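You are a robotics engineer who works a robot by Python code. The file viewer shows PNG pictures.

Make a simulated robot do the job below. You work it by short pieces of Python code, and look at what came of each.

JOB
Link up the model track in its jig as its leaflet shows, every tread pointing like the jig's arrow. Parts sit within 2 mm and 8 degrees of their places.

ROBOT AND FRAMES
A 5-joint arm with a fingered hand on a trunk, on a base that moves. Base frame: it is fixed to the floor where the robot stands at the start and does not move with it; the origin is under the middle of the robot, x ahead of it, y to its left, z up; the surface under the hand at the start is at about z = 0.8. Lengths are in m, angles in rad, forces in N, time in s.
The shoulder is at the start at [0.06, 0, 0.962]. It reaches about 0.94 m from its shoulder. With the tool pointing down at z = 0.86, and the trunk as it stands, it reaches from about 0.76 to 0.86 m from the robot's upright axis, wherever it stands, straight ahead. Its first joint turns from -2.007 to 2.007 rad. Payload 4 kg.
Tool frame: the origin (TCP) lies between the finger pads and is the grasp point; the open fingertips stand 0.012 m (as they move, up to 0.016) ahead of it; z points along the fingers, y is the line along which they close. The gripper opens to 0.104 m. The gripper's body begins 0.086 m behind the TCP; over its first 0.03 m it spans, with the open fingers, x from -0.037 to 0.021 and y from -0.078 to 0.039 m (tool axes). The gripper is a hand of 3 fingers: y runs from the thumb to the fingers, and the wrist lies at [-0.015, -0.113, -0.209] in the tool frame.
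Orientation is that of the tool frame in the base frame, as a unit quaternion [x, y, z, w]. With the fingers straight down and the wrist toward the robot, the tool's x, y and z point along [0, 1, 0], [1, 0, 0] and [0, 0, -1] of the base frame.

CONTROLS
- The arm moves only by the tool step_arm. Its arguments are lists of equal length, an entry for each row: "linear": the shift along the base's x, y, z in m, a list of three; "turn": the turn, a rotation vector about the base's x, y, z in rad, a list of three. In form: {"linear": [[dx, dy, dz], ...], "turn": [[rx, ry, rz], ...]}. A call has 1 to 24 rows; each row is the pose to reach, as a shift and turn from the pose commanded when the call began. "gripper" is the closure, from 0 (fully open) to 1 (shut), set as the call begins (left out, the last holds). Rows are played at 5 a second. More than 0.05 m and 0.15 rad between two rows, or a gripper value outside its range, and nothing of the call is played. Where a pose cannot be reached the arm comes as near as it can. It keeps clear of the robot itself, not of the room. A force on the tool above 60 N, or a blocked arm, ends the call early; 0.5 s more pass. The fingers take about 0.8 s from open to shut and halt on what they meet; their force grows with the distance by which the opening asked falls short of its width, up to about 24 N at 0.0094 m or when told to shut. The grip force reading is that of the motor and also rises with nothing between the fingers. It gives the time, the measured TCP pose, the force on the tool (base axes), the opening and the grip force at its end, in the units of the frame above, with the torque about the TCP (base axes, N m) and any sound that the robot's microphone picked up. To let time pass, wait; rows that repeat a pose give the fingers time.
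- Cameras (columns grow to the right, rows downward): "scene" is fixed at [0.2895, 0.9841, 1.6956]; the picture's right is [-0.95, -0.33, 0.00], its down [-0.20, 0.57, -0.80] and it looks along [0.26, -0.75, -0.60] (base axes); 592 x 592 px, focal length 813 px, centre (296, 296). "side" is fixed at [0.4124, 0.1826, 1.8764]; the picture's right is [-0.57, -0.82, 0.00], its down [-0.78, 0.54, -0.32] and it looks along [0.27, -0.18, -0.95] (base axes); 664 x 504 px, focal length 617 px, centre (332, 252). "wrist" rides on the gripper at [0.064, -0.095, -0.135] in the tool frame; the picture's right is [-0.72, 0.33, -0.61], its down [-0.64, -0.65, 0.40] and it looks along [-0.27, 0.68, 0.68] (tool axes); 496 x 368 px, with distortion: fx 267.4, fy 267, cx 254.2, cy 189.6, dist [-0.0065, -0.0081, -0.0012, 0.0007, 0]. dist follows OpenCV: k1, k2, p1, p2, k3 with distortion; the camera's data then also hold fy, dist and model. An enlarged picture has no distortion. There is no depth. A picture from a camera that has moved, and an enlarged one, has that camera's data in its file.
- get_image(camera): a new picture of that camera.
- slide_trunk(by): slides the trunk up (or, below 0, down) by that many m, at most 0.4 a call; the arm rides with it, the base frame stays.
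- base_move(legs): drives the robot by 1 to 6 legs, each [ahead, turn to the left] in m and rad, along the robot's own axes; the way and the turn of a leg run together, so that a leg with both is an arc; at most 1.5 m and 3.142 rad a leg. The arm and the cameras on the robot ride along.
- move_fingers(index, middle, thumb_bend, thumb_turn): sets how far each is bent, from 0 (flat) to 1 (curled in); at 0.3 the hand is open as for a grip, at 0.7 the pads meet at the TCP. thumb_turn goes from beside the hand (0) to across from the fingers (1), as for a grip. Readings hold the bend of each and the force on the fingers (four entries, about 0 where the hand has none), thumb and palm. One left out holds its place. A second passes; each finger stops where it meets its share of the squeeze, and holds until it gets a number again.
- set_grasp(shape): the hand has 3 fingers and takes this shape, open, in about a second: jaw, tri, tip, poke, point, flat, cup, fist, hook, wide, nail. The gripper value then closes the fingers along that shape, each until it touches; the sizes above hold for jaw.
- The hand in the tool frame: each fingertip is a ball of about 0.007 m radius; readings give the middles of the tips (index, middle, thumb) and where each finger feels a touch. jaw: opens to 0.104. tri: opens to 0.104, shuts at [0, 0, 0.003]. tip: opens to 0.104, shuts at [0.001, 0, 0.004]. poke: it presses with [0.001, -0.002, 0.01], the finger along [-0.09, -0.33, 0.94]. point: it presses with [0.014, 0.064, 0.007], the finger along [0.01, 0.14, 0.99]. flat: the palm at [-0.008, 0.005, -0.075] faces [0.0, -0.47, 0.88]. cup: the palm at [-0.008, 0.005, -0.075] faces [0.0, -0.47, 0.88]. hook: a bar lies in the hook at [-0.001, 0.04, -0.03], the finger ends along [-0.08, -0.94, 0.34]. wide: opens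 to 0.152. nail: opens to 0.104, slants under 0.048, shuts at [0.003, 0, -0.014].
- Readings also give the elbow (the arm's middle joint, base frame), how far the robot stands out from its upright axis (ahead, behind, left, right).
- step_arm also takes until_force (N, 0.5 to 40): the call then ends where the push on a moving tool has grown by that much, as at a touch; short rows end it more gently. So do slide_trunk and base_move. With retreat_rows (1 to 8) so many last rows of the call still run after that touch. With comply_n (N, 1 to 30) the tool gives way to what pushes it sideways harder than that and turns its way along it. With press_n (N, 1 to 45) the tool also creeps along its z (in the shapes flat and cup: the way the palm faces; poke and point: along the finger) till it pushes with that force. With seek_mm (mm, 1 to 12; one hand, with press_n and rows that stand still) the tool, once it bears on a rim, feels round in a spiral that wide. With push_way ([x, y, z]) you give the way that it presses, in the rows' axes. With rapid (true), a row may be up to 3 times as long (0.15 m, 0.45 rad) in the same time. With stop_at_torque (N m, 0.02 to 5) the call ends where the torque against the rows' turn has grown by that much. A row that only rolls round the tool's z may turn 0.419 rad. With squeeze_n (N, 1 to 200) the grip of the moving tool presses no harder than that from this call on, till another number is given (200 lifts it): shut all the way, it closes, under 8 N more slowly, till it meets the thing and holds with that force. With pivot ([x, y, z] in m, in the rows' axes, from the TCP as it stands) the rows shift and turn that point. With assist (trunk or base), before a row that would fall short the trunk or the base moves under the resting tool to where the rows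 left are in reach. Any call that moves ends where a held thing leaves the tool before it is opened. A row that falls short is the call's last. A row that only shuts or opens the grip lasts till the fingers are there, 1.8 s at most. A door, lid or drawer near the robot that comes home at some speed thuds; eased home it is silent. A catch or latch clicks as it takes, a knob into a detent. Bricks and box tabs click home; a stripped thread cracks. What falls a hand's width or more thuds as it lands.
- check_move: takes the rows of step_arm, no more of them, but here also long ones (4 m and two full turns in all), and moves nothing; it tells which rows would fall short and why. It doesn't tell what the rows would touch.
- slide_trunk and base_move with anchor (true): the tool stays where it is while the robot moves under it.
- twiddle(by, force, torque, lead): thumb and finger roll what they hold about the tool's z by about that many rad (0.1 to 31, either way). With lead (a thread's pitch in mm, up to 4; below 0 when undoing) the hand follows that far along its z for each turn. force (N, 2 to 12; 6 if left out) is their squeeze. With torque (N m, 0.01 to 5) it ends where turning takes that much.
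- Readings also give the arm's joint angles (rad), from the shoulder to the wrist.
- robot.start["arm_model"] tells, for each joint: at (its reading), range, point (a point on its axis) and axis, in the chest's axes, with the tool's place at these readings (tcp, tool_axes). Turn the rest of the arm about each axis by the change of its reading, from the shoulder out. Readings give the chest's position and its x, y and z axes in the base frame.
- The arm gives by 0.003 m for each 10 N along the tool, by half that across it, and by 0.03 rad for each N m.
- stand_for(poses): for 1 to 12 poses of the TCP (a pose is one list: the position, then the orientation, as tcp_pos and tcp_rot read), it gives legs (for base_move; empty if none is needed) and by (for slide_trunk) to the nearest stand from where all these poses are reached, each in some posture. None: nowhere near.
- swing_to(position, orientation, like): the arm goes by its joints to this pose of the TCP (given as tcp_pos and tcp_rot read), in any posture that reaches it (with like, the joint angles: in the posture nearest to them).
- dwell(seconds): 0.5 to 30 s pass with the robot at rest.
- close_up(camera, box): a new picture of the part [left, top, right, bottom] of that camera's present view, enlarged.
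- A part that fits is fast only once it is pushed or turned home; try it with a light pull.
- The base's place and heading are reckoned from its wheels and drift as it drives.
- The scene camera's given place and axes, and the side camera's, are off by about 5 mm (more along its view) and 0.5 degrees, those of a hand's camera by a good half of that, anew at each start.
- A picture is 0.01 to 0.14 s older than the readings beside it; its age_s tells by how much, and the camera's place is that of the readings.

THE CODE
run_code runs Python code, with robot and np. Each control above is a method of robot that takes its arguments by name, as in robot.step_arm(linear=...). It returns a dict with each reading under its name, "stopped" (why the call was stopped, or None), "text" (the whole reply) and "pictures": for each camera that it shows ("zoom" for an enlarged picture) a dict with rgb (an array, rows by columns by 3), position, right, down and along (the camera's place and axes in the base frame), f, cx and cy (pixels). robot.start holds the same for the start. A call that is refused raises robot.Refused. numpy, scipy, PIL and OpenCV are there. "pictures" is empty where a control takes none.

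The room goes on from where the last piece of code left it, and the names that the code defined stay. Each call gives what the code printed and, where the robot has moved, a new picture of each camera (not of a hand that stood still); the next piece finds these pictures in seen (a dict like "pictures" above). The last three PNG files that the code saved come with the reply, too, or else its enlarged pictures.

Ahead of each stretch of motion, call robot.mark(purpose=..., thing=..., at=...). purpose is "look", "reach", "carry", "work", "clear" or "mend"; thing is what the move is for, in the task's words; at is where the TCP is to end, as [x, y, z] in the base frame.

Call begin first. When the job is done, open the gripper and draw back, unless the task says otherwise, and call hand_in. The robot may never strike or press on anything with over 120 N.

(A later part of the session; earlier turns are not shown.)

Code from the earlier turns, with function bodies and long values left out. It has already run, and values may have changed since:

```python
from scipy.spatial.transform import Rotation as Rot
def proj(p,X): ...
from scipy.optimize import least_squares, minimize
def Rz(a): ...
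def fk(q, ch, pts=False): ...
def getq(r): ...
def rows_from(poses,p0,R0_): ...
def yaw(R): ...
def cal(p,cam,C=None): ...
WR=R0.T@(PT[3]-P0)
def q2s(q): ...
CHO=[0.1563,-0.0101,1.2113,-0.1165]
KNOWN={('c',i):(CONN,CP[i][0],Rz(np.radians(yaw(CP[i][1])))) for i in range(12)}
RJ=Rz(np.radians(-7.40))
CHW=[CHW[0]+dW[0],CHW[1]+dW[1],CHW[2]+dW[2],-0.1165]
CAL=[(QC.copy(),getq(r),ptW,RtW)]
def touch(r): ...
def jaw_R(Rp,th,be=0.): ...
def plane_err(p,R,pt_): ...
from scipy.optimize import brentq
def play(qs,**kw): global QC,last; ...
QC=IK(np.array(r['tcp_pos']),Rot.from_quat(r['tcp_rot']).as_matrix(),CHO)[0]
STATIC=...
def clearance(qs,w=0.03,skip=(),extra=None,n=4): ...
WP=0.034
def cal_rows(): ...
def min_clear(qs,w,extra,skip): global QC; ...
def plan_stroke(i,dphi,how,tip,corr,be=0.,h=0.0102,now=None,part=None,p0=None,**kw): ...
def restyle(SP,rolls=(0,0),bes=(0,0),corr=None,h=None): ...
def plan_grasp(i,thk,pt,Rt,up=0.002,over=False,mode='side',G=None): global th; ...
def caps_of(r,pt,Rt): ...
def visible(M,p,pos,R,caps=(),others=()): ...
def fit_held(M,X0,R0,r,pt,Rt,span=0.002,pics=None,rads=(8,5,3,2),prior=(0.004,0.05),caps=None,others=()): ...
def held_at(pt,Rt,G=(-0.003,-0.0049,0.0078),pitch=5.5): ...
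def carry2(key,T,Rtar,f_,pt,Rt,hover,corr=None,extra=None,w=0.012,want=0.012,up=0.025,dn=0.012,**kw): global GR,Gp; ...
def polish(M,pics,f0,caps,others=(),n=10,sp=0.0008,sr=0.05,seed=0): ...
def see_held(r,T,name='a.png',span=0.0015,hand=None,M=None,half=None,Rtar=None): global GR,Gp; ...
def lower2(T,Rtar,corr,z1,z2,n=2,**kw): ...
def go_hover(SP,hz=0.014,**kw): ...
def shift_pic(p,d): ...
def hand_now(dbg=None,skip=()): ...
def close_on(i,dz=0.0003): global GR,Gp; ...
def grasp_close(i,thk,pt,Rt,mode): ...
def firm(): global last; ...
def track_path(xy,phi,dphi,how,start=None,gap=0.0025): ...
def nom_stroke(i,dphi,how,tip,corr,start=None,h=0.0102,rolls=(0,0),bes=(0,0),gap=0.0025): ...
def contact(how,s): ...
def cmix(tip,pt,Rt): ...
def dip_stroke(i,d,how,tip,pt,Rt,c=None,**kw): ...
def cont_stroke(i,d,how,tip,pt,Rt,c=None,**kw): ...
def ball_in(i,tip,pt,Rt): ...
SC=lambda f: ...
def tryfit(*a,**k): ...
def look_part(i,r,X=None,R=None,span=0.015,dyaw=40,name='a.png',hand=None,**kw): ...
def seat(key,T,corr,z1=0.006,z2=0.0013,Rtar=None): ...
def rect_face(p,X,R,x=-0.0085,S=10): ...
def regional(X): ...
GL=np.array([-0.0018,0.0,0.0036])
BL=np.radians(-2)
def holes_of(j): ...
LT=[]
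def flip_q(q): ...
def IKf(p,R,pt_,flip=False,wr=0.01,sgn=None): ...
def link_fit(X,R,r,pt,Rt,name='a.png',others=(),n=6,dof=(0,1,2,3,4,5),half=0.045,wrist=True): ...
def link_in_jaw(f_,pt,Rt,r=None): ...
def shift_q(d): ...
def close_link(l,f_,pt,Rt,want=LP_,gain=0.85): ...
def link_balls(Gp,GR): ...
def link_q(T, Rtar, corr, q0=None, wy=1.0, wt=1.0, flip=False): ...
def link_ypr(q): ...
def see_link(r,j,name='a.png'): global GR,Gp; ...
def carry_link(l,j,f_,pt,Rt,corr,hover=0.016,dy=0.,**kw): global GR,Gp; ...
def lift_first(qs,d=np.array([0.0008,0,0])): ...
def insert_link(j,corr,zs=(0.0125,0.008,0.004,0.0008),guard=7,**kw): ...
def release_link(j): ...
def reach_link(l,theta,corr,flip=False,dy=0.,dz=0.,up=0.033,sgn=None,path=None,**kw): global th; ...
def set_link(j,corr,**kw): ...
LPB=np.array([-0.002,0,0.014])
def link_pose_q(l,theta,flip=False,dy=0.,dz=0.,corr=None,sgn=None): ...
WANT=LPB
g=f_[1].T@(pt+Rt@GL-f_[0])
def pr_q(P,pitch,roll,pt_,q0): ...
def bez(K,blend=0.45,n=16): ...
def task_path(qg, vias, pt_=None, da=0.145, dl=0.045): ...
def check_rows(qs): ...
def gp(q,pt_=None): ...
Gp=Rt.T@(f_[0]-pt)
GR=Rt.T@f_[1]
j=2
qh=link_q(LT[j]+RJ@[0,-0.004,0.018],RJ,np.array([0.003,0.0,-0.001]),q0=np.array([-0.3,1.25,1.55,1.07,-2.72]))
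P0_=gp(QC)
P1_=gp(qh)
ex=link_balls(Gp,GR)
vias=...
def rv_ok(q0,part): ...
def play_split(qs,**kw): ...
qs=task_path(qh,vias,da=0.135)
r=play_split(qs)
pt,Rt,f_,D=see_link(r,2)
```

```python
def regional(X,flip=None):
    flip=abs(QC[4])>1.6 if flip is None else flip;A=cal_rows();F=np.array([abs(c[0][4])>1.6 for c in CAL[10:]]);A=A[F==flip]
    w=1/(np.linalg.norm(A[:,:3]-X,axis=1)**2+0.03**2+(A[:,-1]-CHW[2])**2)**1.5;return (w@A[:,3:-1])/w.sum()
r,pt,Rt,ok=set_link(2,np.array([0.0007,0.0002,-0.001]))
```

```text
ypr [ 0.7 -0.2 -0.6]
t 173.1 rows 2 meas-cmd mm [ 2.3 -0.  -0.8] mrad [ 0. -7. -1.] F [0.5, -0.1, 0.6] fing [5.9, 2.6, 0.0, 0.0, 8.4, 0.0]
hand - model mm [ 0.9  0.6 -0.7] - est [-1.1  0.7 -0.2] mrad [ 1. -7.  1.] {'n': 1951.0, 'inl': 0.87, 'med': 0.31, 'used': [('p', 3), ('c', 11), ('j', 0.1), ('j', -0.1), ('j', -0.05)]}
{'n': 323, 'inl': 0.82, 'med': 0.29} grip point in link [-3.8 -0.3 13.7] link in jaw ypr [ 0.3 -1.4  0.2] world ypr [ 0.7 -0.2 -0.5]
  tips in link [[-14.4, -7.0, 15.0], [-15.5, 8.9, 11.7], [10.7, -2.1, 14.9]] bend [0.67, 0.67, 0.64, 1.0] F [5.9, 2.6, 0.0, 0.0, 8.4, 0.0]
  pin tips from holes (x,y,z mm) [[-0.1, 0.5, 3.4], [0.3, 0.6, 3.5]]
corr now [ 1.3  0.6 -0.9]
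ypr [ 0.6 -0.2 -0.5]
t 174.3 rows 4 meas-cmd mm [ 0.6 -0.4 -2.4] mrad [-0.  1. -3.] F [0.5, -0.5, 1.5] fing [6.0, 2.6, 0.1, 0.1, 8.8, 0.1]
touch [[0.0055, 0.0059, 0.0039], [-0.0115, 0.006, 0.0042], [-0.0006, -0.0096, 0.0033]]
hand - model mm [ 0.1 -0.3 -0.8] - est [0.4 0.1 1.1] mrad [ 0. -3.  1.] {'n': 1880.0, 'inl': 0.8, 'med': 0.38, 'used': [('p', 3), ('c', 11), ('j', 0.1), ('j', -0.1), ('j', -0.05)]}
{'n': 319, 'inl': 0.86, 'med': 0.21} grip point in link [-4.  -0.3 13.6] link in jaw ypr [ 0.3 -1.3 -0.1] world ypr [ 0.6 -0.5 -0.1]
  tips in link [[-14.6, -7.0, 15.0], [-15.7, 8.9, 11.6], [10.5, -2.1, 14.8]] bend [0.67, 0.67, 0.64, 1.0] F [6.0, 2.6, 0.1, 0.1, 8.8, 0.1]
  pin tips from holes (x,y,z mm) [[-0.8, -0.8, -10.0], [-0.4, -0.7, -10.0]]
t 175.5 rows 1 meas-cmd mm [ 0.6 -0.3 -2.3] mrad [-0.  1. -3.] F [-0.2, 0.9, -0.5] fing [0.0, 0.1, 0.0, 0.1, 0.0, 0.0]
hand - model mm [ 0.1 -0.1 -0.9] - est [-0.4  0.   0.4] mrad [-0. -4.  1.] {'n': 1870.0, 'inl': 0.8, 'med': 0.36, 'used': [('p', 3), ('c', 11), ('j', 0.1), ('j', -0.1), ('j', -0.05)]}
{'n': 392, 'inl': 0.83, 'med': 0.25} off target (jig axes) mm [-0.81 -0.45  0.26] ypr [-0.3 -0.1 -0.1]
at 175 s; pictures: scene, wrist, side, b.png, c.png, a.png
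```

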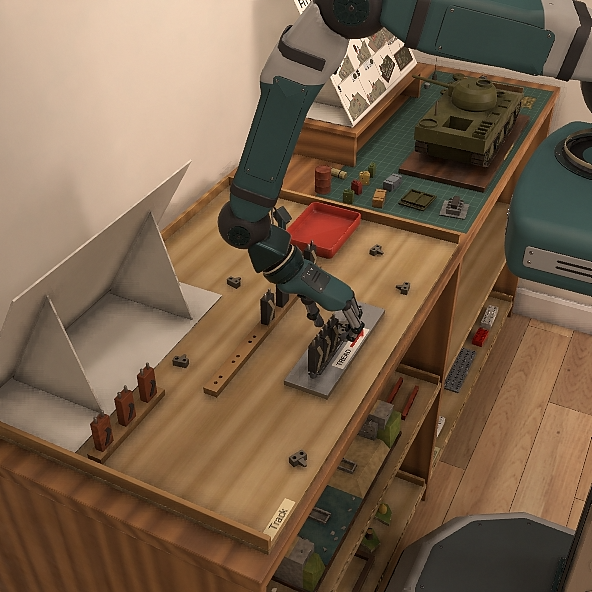

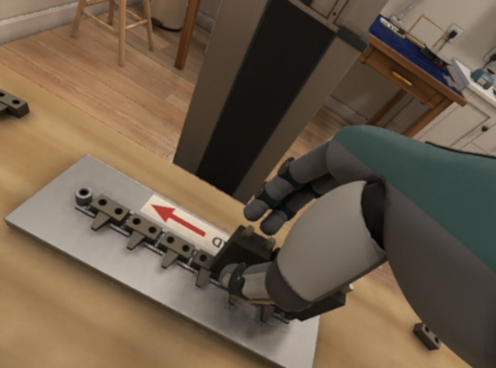

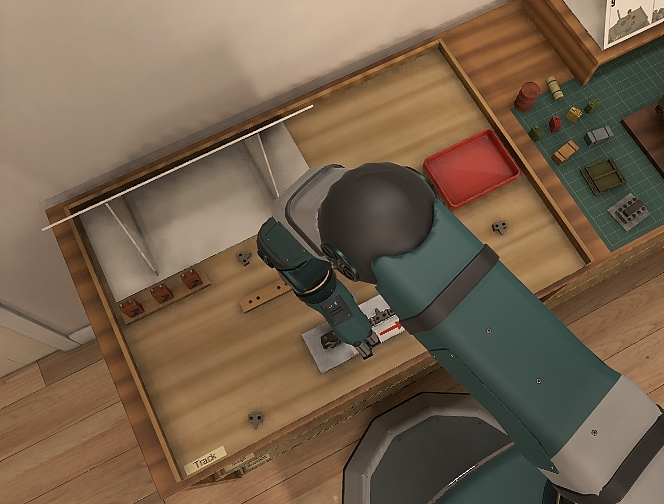

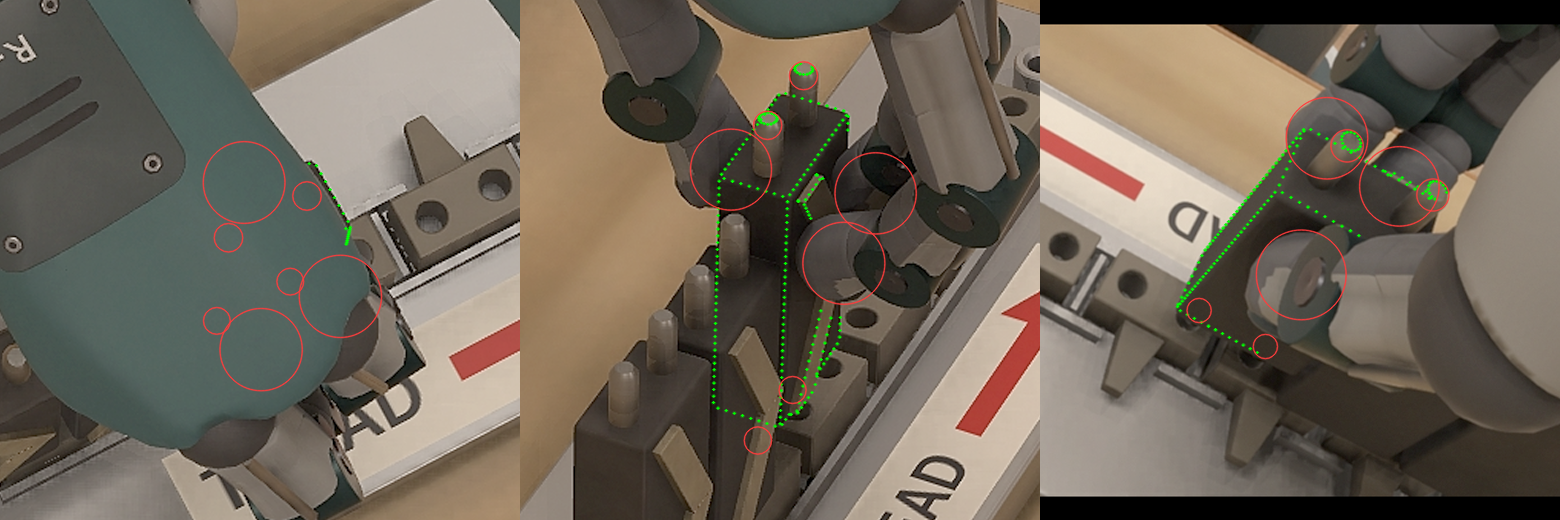

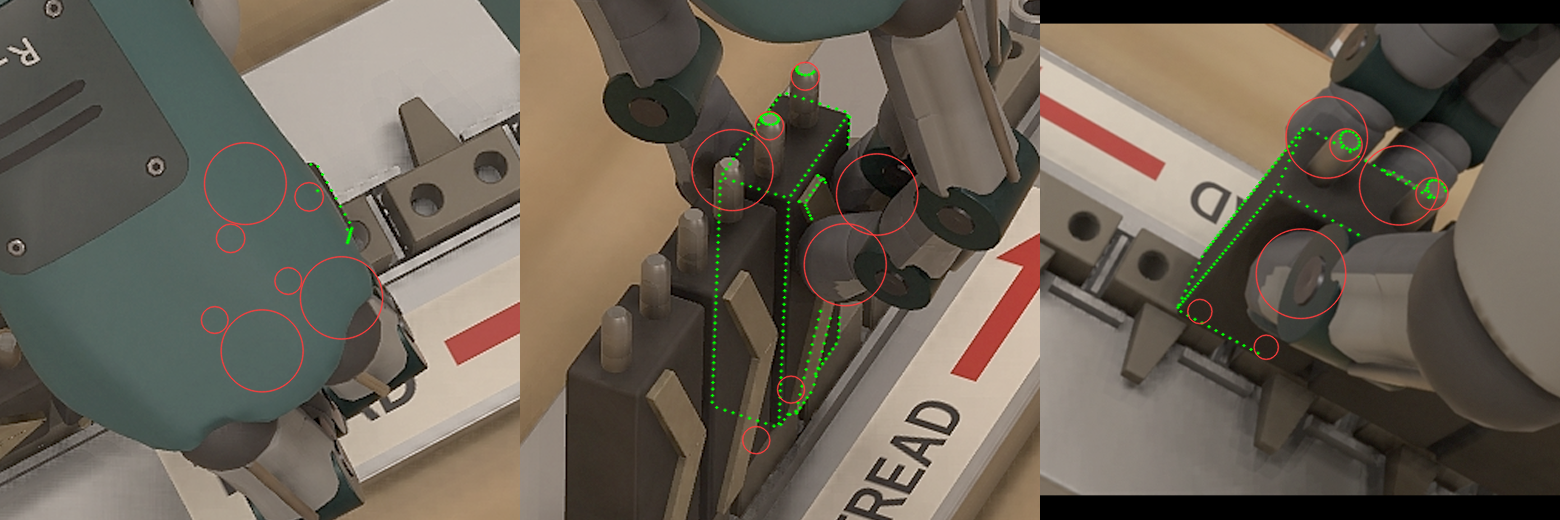

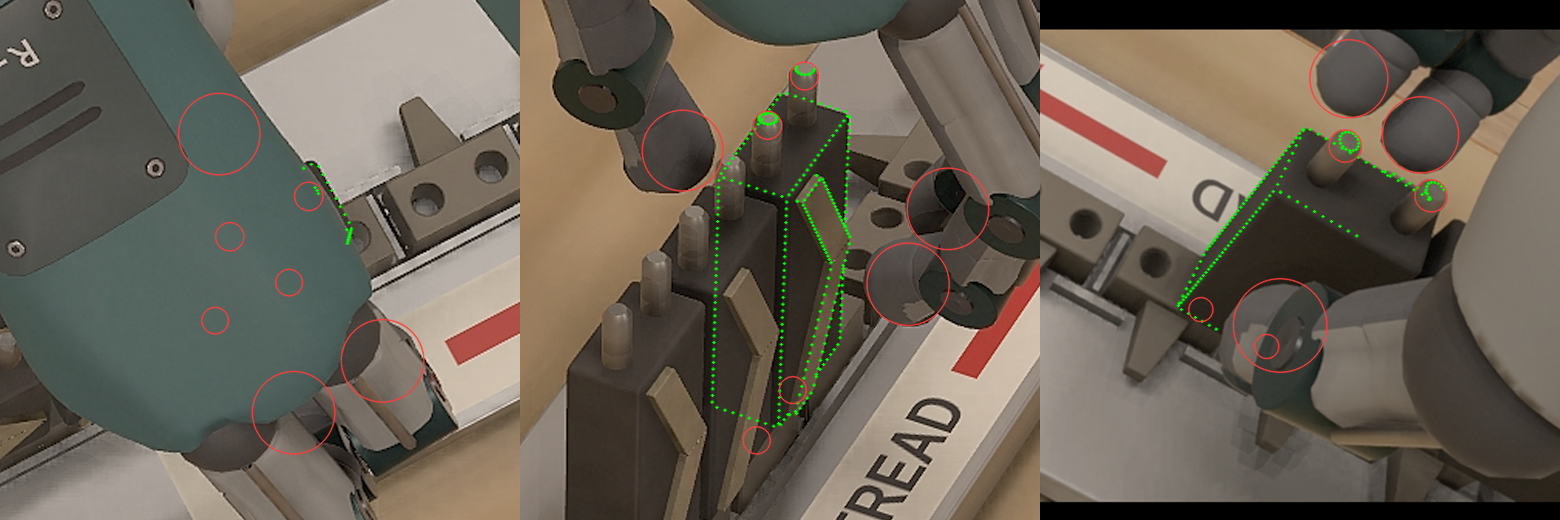

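```python
WANT=np.array([0.001,0.0005,0.0160]);th=np.radians(5.3)
qg=link_pose_q(5,th,flip=True,corr=np.array([0.0003,-0.0008,-0.001]),sgn=-1)
P0_=gp(QC);P1_=gp(qg)
vias=[(P0_+RJ@[0,-0.012,0.040],0.1),(np.array([0.60,-0.10,0.922]),0.7),(P1_+[-0.004,0,0.045],1.0)]
qs=task_path(qg,vias);res=clearance(qs,WP,n=8);check_rows(qs)
p,R=fk(qg,CHW);X,Rl=KNOWN[('l',5)][1:];print('tips in link at closure',((np.array([[0.0063,0.012,0.004],[-0.0115,0.012,0.004],[0.0006,-0.0135,0.003]])@R.T+p-X)@Rl*1000).round(1))
for q in qs: p,R,J=fk(q,CHW,True);print((gp(q)*1000).round(0),(p+R@WR).round(3),q.round(2))
```

```text
skew -10.8 ik 0.0 0.06 [ 0.09  1.46  0.98  1.38 -2.99]
clearance [(('L', 2), 3.9, 1), (('l', 5), 4.4, 9), ('board', 12.4, 11), (('L', 1), 13.3, 1), (('l', 4), 23.6, 11), (('l', 6), 29.9, 9), (('L', 0), 32.6, 1), ('rack', 36.4, 11)] of 11
every row is in reach
fingertips at the last pose, as now bent (base frame): [[0.652, -0.131, 0.865], [0.657, -0.115, 0.864], [0.7, -0.141, 0.864]]
tips in link at closure [[ 14.7   5.4  17.8]
 [ 11.4 -12.   16.1]
 [-11.4   4.6  17.4]]
[559.  20. 888.] [0.682 0.07  1.09 ] [-0.3   1.2   1.63  1.01 -2.73]
[559.  15. 902.] [0.682 0.064 1.104] [-0.29  1.16  1.66  1.02 -2.74]
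[562.   0. 919.] [0.687 0.042 1.121] [-0.24  1.11  1.68  1.04 -2.77]
[576. -36. 920.] [ 0.703 -0.009  1.124] [-0.13  1.12  1.64  1.07 -2.82]
[592. -77. 921.] [ 0.72  -0.067  1.126] [-0.02  1.14  1.56  1.12 -2.88]
[ 622. -109.  920.] [ 0.748 -0.11   1.125] [ 0.05  1.2   1.41  1.22 -2.94]
[ 653. -123.  916.] [ 0.779 -0.128  1.122] [ 0.08  1.28  1.23  1.32 -2.97]
[ 670. -131.  903.] [ 0.795 -0.137  1.109] [ 0.09  1.36  1.1   1.37 -2.99]
[ 673. -131.  887.] [ 0.798 -0.138  1.094] [ 0.09  1.41  1.04  1.38 -2.99]
[ 674. -131.  876.] [ 0.799 -0.138  1.083] [ 0.09  1.44  1.01  1.38 -2.99]
[ 675. -131.  869.] [ 0.8   -0.138  1.076] [ 0.09  1.46  0.98  1.38 -2.99]
at 175 s; pictures: scene, wrist, side
```

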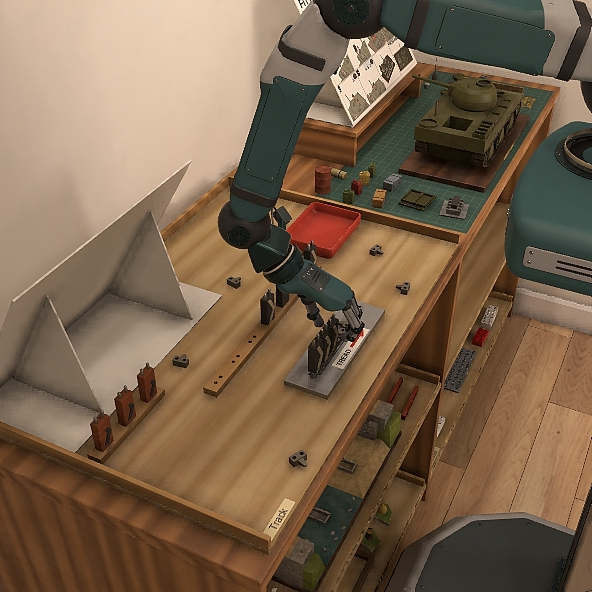

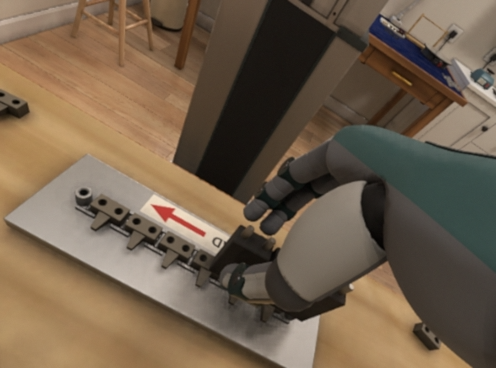

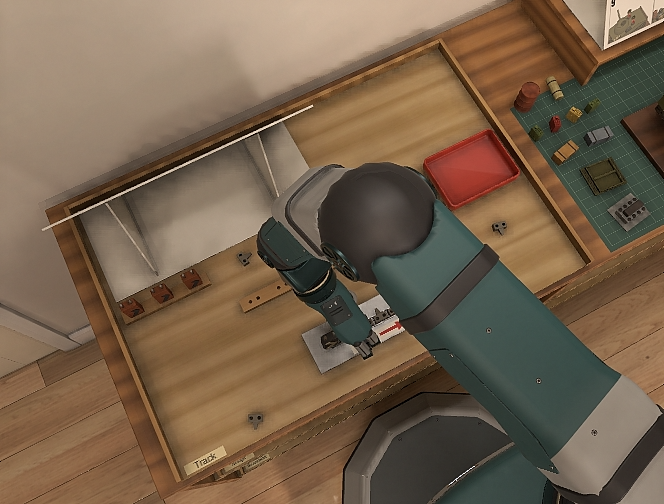

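```python
c,Rb,h=STATIC['board'];cor=c+Rb@[0,-h[1],h[2]];print(cor,proj(cal(seen['scene'],'scene'),cor),proj(cal(seen['side'],'side'),cor))
WANT=np.array([0.001,0.002,0.0180])
qg=link_pose_q(5,th,flip=True,corr=np.array([0.0003,-0.0008,-0.001]),sgn=-1);P1_=gp(qg)
vias=[(P0_+RJ@[0,-0.012,0.042],0.1),(np.array([0.60,-0.10,0.922]),0.7),(P1_+[-0.003,0,0.045],1.0)]
qs=task_path(qg,vias);res=clearance(qs,WP,n=4)
robot.mark(purpose='reach',thing='link',at=fk(qg,CHW)[0].tolist())
r=play(qs);pt,Rt=hand_now();f_=link_fit(*KNOWN[('l',5)][1:],r,pt,Rt,n=2);link_in_jaw(f_,pt,Rt,r)
```

```text
[ 0.8373 -0.0834  1.0795] [[193.1709 158.3337]] [[315.6632 104.6145]]
skew -10.9 ik 0.0 0.06 [ 0.09  1.46  0.99  1.38 -2.99]
clearance [(('L', 2), 3.9, 1), (('l', 5), 4.8, 9), (('L', 1), 13.3, 1), ('board', 14.1, 11)] of 11
t 178.1 rows 11 meas-cmd mm [ 1.1 -1.3 -1.8] mrad [-0. -3. -0.] F [-0.1, -0.5, -0.3] fing [0.0, 0.0, 0.0, 0.0, 0.0, 0.0]
hand - model mm [ 0.1 -0.2 -1.3] - est [-0.7  0.4 -0.3] mrad [ 2. -3.  1.] {'n': 1573.0, 'inl': 0.89, 'med': 0.37, 'used': [('l', 6), ('l', 3), ('c', 3), ('c', 2), ('l', 5)]}
{'n': 417, 'inl': 0.86, 'med': 0.35} grip point in link [ 1.3  1.5 17.6] link in jaw ypr [10.4 -0.3  0. ] world ypr [179.5  -0.1  -0. ]
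  tips in link [[25.6, 5.1, 18.5], [22.7, -12.1, 17.5], [-22.2, 7.9, 18.1]] bend [0.57, 0.57, 0.56, 1.0] F [0.0, 0.0, 0.0, 0.0, 0.0, 0.0]
at 178 s; pictures: scene, wrist, side, a.png
```

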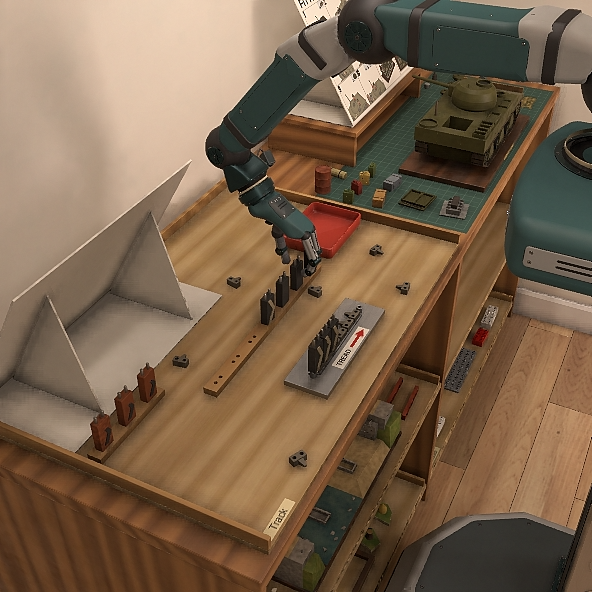

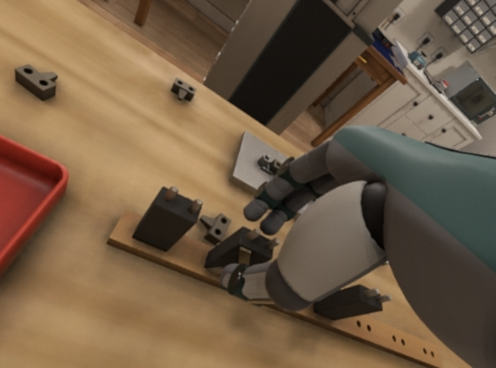

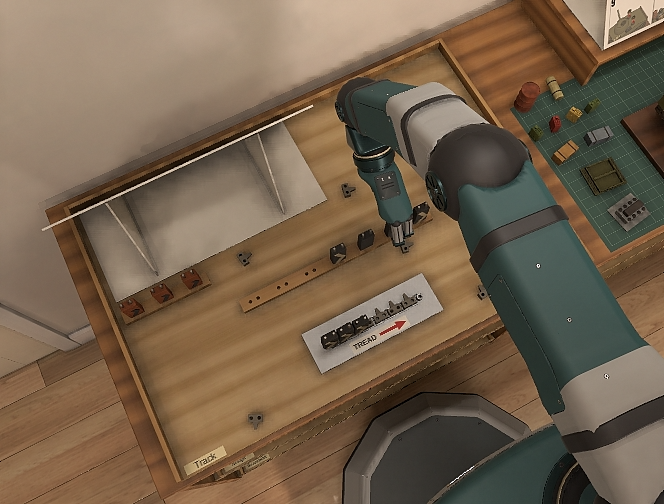

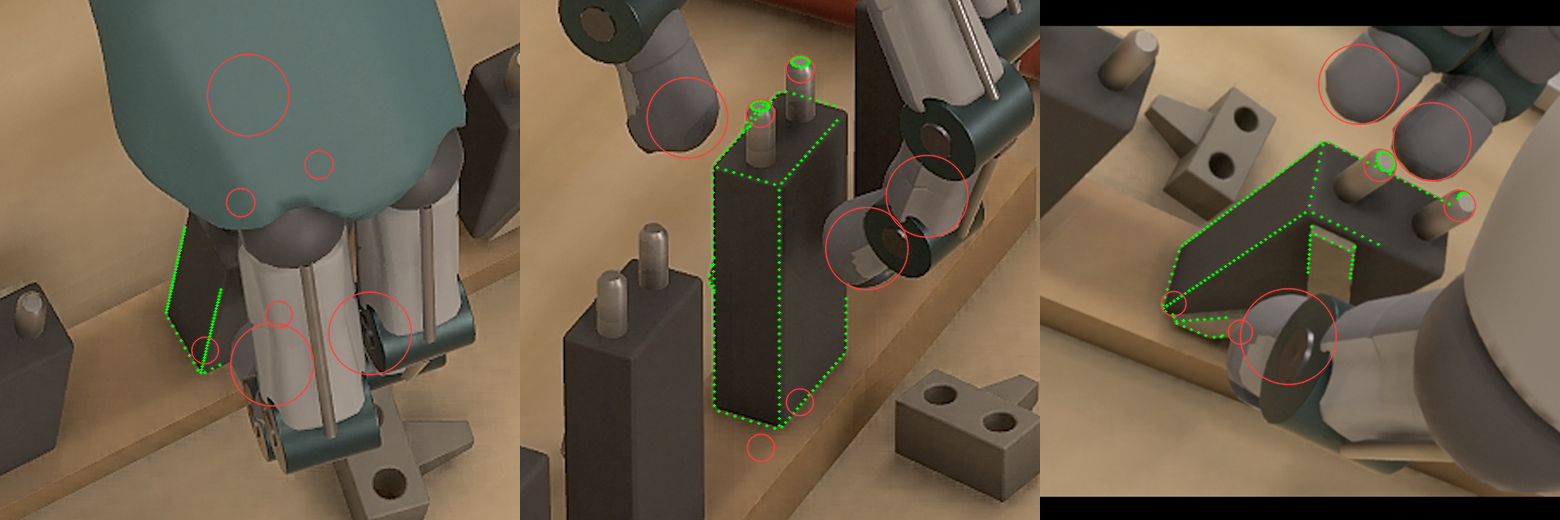

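```python
r,pt,Rt,f_=close_link(5,f_,pt,Rt,want=WANT)
```

```text
t 179.9 rows 2 meas-cmd mm [ 1.1  0.2 -0.9] mrad [-1. -2.  0.] F [-0.4, 0.5, 1.0] fing [6.3, 2.9, 0.0, 0.1, 9.2, 0.0]
touch [[0.0057, 0.0057, 0.0038], [-0.0115, 0.0066, 0.0034], [0.0005, -0.0092, 0.0033]]
0.0117 9.9
hand - model mm [-0.2  0.4 -1.2] - est [-0.6 -0.2 -0.7] mrad [ 1. -4.  1.] {'n': 1189.0, 'inl': 0.85, 'med': 0.34, 'used': [('l', 6), ('l', 3), ('c', 3), ('c', 2), ('j', -0.1)]}
{'n': 380, 'inl': 0.88, 'med': 0.32} grip point in link [ 2.7  1.3 17.8] link in jaw ypr [ 7.9 -1.9  0.6] world ypr [177.   -1.7   0.5]
  tips in link [[13.0, 7.0, 17.7], [13.9, -9.5, 17.0], [-13.1, 4.9, 18.6]] bend [0.68, 0.66, 0.64, 1.0] F [6.3, 2.9, 0.0, 0.1, 9.2, 0.0]
at 180 s; pictures: scene, wrist, side, b.png
```

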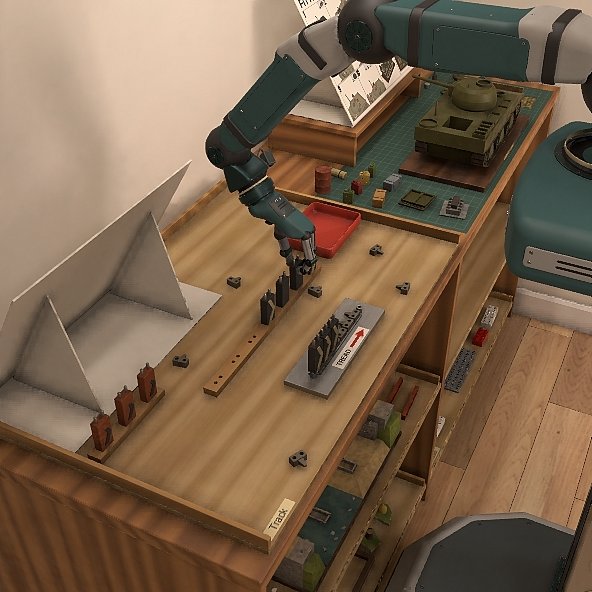

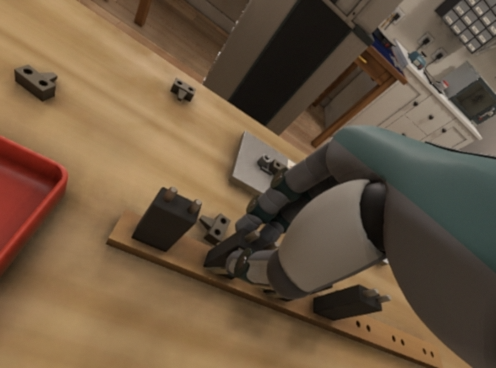

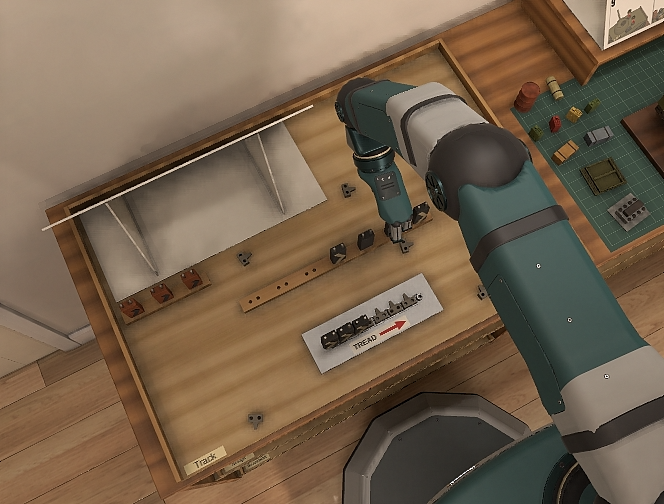

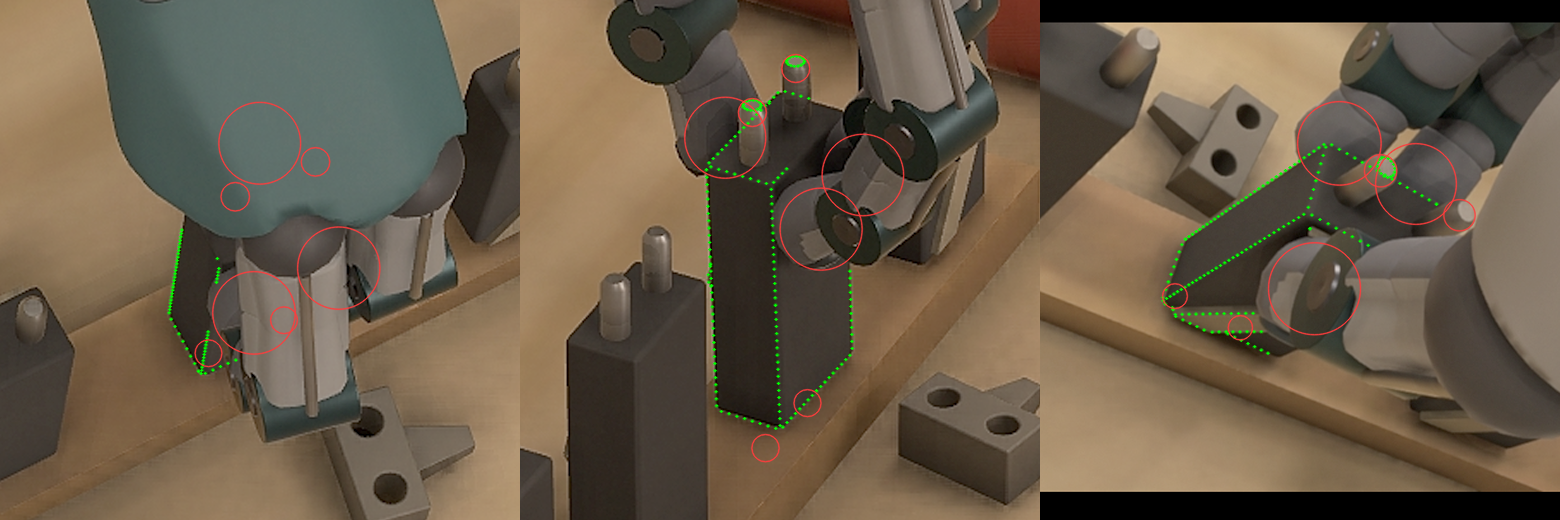

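```python
Gp=Rt.T@(f_[0]-pt);GR=Rt.T@f_[1];LK=KNOWN.pop(('l',5))
robot.mark(purpose='carry',thing='link',at=(LT[3]+[0,0,0.02]).tolist())
r=play([shift_q(np.array([0.0003,0,0.007])),shift_q(np.array([0.0005,0,0.018])),shift_q(np.array([-0.001,0,0.028]))]);touch(r)
pt,Rt,f_,D=see_link(r,3)
for j in (3,4):
    q=link_q(LT[j]+[0,0,0.016],RJ,np.array([0.003,0,-0.0005]),q0=np.array([-0.1,1.15,2.38,-1.09,0.1]));print(j,link_ypr(q),q.round(2))
```

```text
t 181.0 rows 3 meas-cmd mm [ 0.6 -0.3 -0.2] mrad [-2. -4.  0.] F [-0.1, 0.5, -0.4] fing [6.9, 2.5, 0.1, 0.1, 9.4, 0.0]
touch [[0.0046, 0.0046, 0.0038], [-0.0121, 0.007, 0.0027], [0.0011, -0.0098, 0.0033]]
hand - model mm [-0.3 -0.2 -0.2] - est [ 0.2 -0.6  0.2] mrad [ 2. -4.  1.] {'n': 1176.0, 'inl': 0.89, 'med': 0.32, 'used': [('l', 6), ('l', 3), ('c', 3), ('c', 2), ('j', -0.1)]}
{'n': 389, 'inl': 0.73, 'med': 0.38} grip point in link [ 2.5  1.7 18.3] link in jaw ypr [ 7.1  0.2 -0.2] world ypr [176.2   0.5  -0.3]
  tips in link [[13.4, 7.4, 18.8], [13.9, -9.0, 17.8], [-12.0, 5.2, 18.8]] bend [0.67, 0.66, 0.64, 1.0] F [6.9, 2.5, 0.1, 0.1, 9.4, 0.0]
  pin tips from holes (x,y,z mm) [[130.3, -125.1, 6.0], [131.3, -94.7, 6.2]]
3 [2.1 0.2 3.2] [-0.08  1.1   2.43 -1.07  0.24]
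4 [0.6 0.  1. ] [-0.01  1.1   2.44 -1.09  0.18]
at 181 s; pictures: scene, wrist, side, a.png
```

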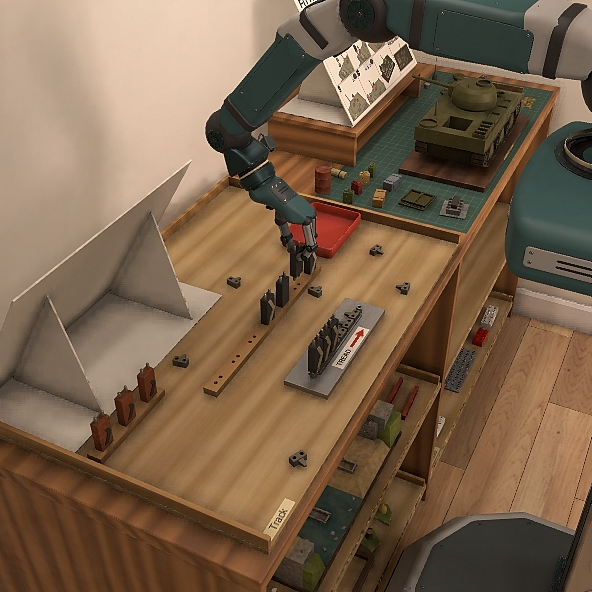

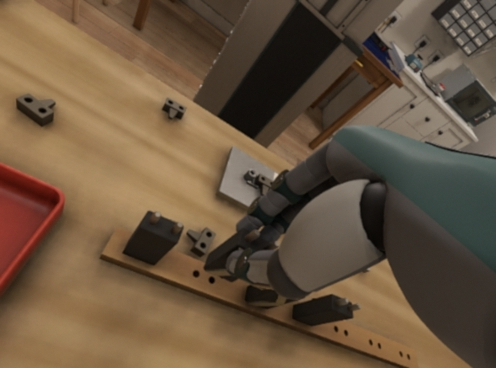

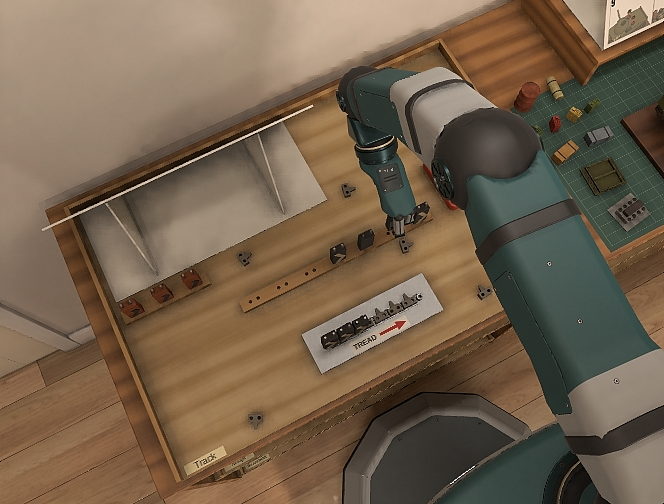

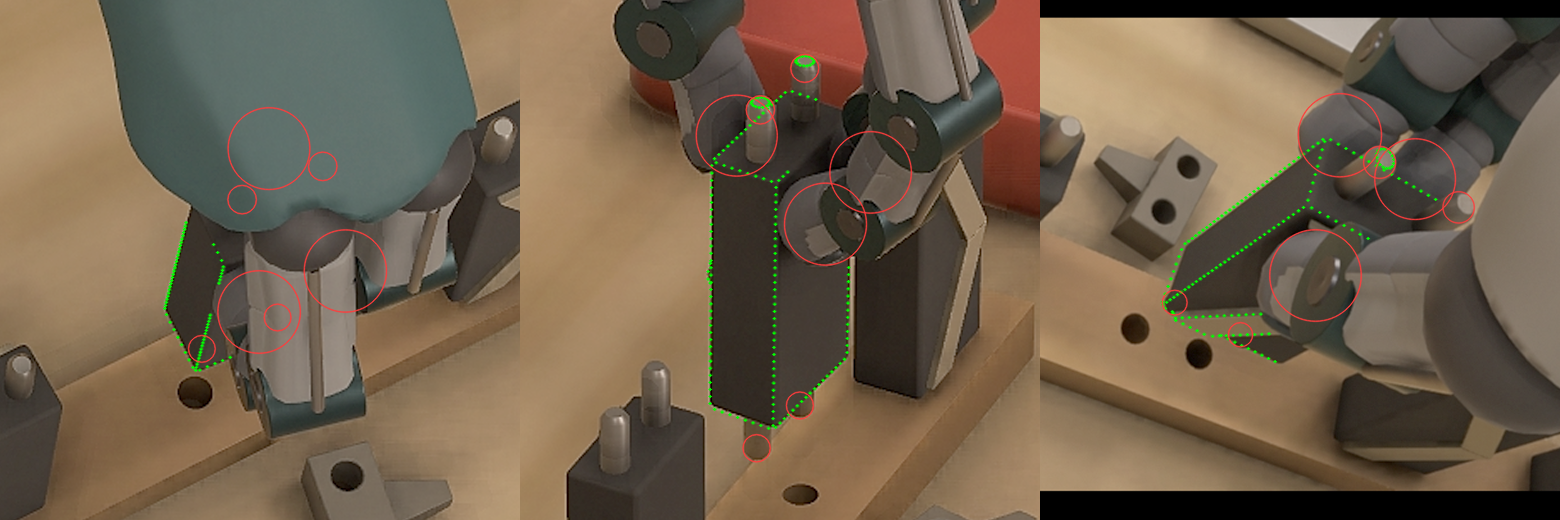

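```python
j=3;qh=link_q(LT[j]+RJ@[0,-0.003,0.017],RJ,np.array([0.003,0.0003,-0.0006]),q0=np.array([-0.1,1.15,2.38,-1.09,0.2]));print(link_ypr(qh),qh.round(3))
P0_=gp(QC);P1_=gp(qh);ex=link_balls(Gp,GR)
vias=[(P0_+(P1_-P0_)*0.22+[0,0,0.022],0.2),(P0_+(P1_-P0_)*0.65+RJ@[0,-0.008,0]+[0,0,0.025],0.75),(P1_+RJ@[0.006,-0.008,0.012],1.0)]
qs=task_path(qh,vias,da=0.135);res=clearance(qs,0.015,extra=ex,skip=['rack'],n=8);check_rows(qs[:22])
if res[0][1][0]>0.003:
    r=play_split(qs);touch(r);pt,Rt,f_,D=see_link(r,3)
```

```text
[1.9 0.2 2.9] [-0.075  1.095  2.433 -1.075  0.231]
clearance [(('L', 2), 5.3, 27), (('p', 3), 6.3, 27), (('p', 2), 7.0, 27), ('jig', 18.2, 27), (('p', 4), 18.3, 27), (('l', 4), 20.4, 4), ('board', 21.1, 1), (('p', 1), 25.8, 27)] of 27
every row is in reach
fingertips at the last pose, as now bent (base frame): [[0.594, -0.034, 0.91], [0.599, -0.05, 0.912], [0.571, -0.041, 0.916]]
first part 20 of 27
t 185.6 rows 20 meas-cmd mm [ 1.4 -0.8 -1.3] mrad [ 1. -2. -4.] F [0.1, 0.2, -0.3] fing [6.5, 2.5, 0.1, 0.0, 9.0, 0.1]
first part 7 of 7
t 187.5 rows 7 meas-cmd mm [ 1.7 -2.1 -1.3] mrad [ 1.  1. -3.] F [-0.4, 0.2, -0.8] fing [6.6, 2.6, 0.0, 0.0, 8.9, 0.0]
touch [[0.0051, 0.0052, 0.0037], [-0.0127, 0.0069, 0.0031], [-0.0003, -0.0101, 0.0022]]
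hand - model mm [ 3.7 -0.2 -0.6] - est [-0.   0.6  0.3] mrad [-2.  1. -3.] {'n': 1881.0, 'inl': 0.86, 'med': 0.33, 'used': [('L', 1), ('c', 3), ('j', -0.05), ('l', 3), ('c', 5)]}
{'n': 463, 'inl': 0.87, 'med': 0.23} grip point in link [ 2.8  2.4 18.4] link in jaw ypr [ 6.9  0.8 -0.6] world ypr [1.5 0.8 2.3]
  tips in link [[12.1, 7.7, 19.1], [14.3, -8.3, 17.9], [-12.5, 5.2, 18.3]] bend [0.68, 0.66, 0.64, 1.0] F [6.6, 2.6, 0.0, 0.0, 8.9, 0.0]
  pin tips from holes (x,y,z mm) [[-0.3, -4.8, 6.2], [0.1, -4.4, 5.6]]
at 188 s; pictures: scene, wrist, side, a.png
```

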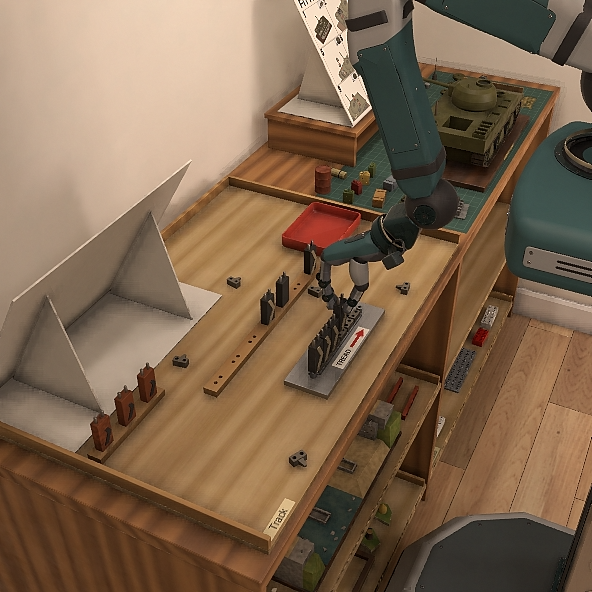

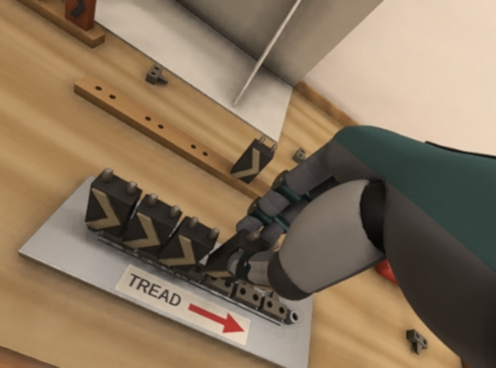

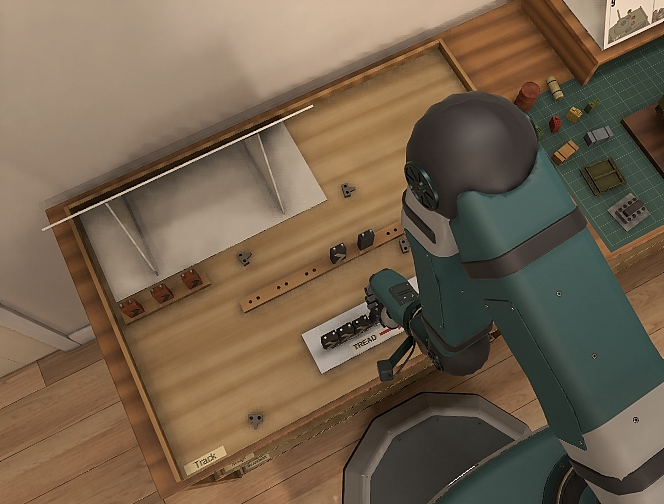

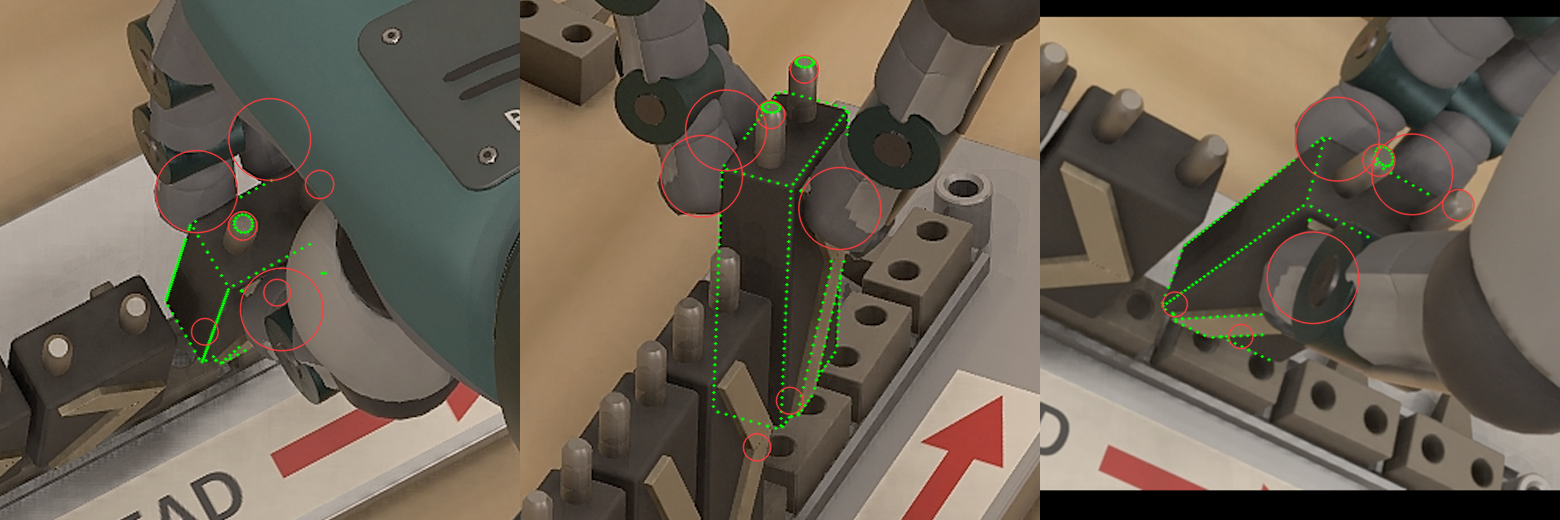

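```python
PIN=np.array([0,0,-0.034])
r,pt,Rt,ok=set_link(3,np.array([0.0036,0.0002,-0.0005]))
```

```text
ypr [1.9 0.2 2.8]
t 188.2 rows 2 meas-cmd mm [ 0.1 -1.2 -0.8] mrad [ 0.  2. -4.] F [-0.1, -0.1, 0.0] fing [7.3, 2.7, 0.0, 0.0, 9.9, 0.0]
hand - model mm [ 3.8 -0.8 -1. ] - est [ 0.3 -0.6 -0.3] mrad [-3.  4. -5.] {'n': 1853.0, 'inl': 0.85, 'med': 0.33, 'used': [('L', 1), ('c', 3), ('j', -0.05), ('l', 3), ('c', 5)]}
{'n': 448, 'inl': 0.76, 'med': 0.4} grip point in link [ 3.9  1.3 16.6] link in jaw ypr [ 6.8  0.  -0. ] world ypr [ 1.6 -0.4  3.2]
  tips in link [[13.5, 7.9, 18.1], [15.4, -9.3, 16.1], [-11.1, 3.7, 16.5]] bend [0.68, 0.66, 0.64, 1.0] F [7.3, 2.7, 0.0, 0.0, 9.9, 0.0]
  pin tips from holes (x,y,z mm) [[-0.5, 0.2, 4.6], [-0.0, 0.7, 3.8]]
corr now [ 3.6 -1.  -0.7]
ypr [2.1 0.3 3.2]
STOPPED stopped in row 3: the force on the tool changed by as much as was asked; the commanded pose now lies on the row's line, as far along as the tool got []
t 189.3 rows 4 meas-cmd mm [-0. -0.  0.] mrad [ 1. -0.  1.] F [-0.2, -0.9, 0.5] fing [7.7, 2.4, 0.0, 0.0, 10.3, 0.0]
touch [[0.0059, 0.0046, 0.004], [-0.0129, 0.0069, 0.0028], [-0.0004, -0.0108, 0.0041]]
hand - model mm [ 2.5  1.3 -0. ] - est [-0.5 -0.  -0.3] mrad [-2.  3.  0.] {'n': 1854.0, 'inl': 0.84, 'med': 0.34, 'used': [('L', 1), ('c', 3), ('j', -0.05), ('l', 3), ('c', 5)]}
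{'n': 408, 'inl': 0.83, 'med': 0.28} grip point in link [ 2.7  1.8 17.8] link in jaw ypr [ 7.   0.5 -1.6] world ypr [2.2 0.5 1.4]
  tips in link [[12.4, 8.4, 19.5], [13.6, -8.2, 17.0], [-13.9, 5.5, 19.1]] bend [0.68, 0.66, 0.63, 1.0] F [7.7, 2.4, 0.0, 0.0, 10.3, 0.0]
  pin tips from holes (x,y,z mm) [[0.7, -1.1, 0.5], [1.3, -0.6, 0.2]]
NOT released
at 189 s; pictures: scene, wrist, side, b.png, c.png
```

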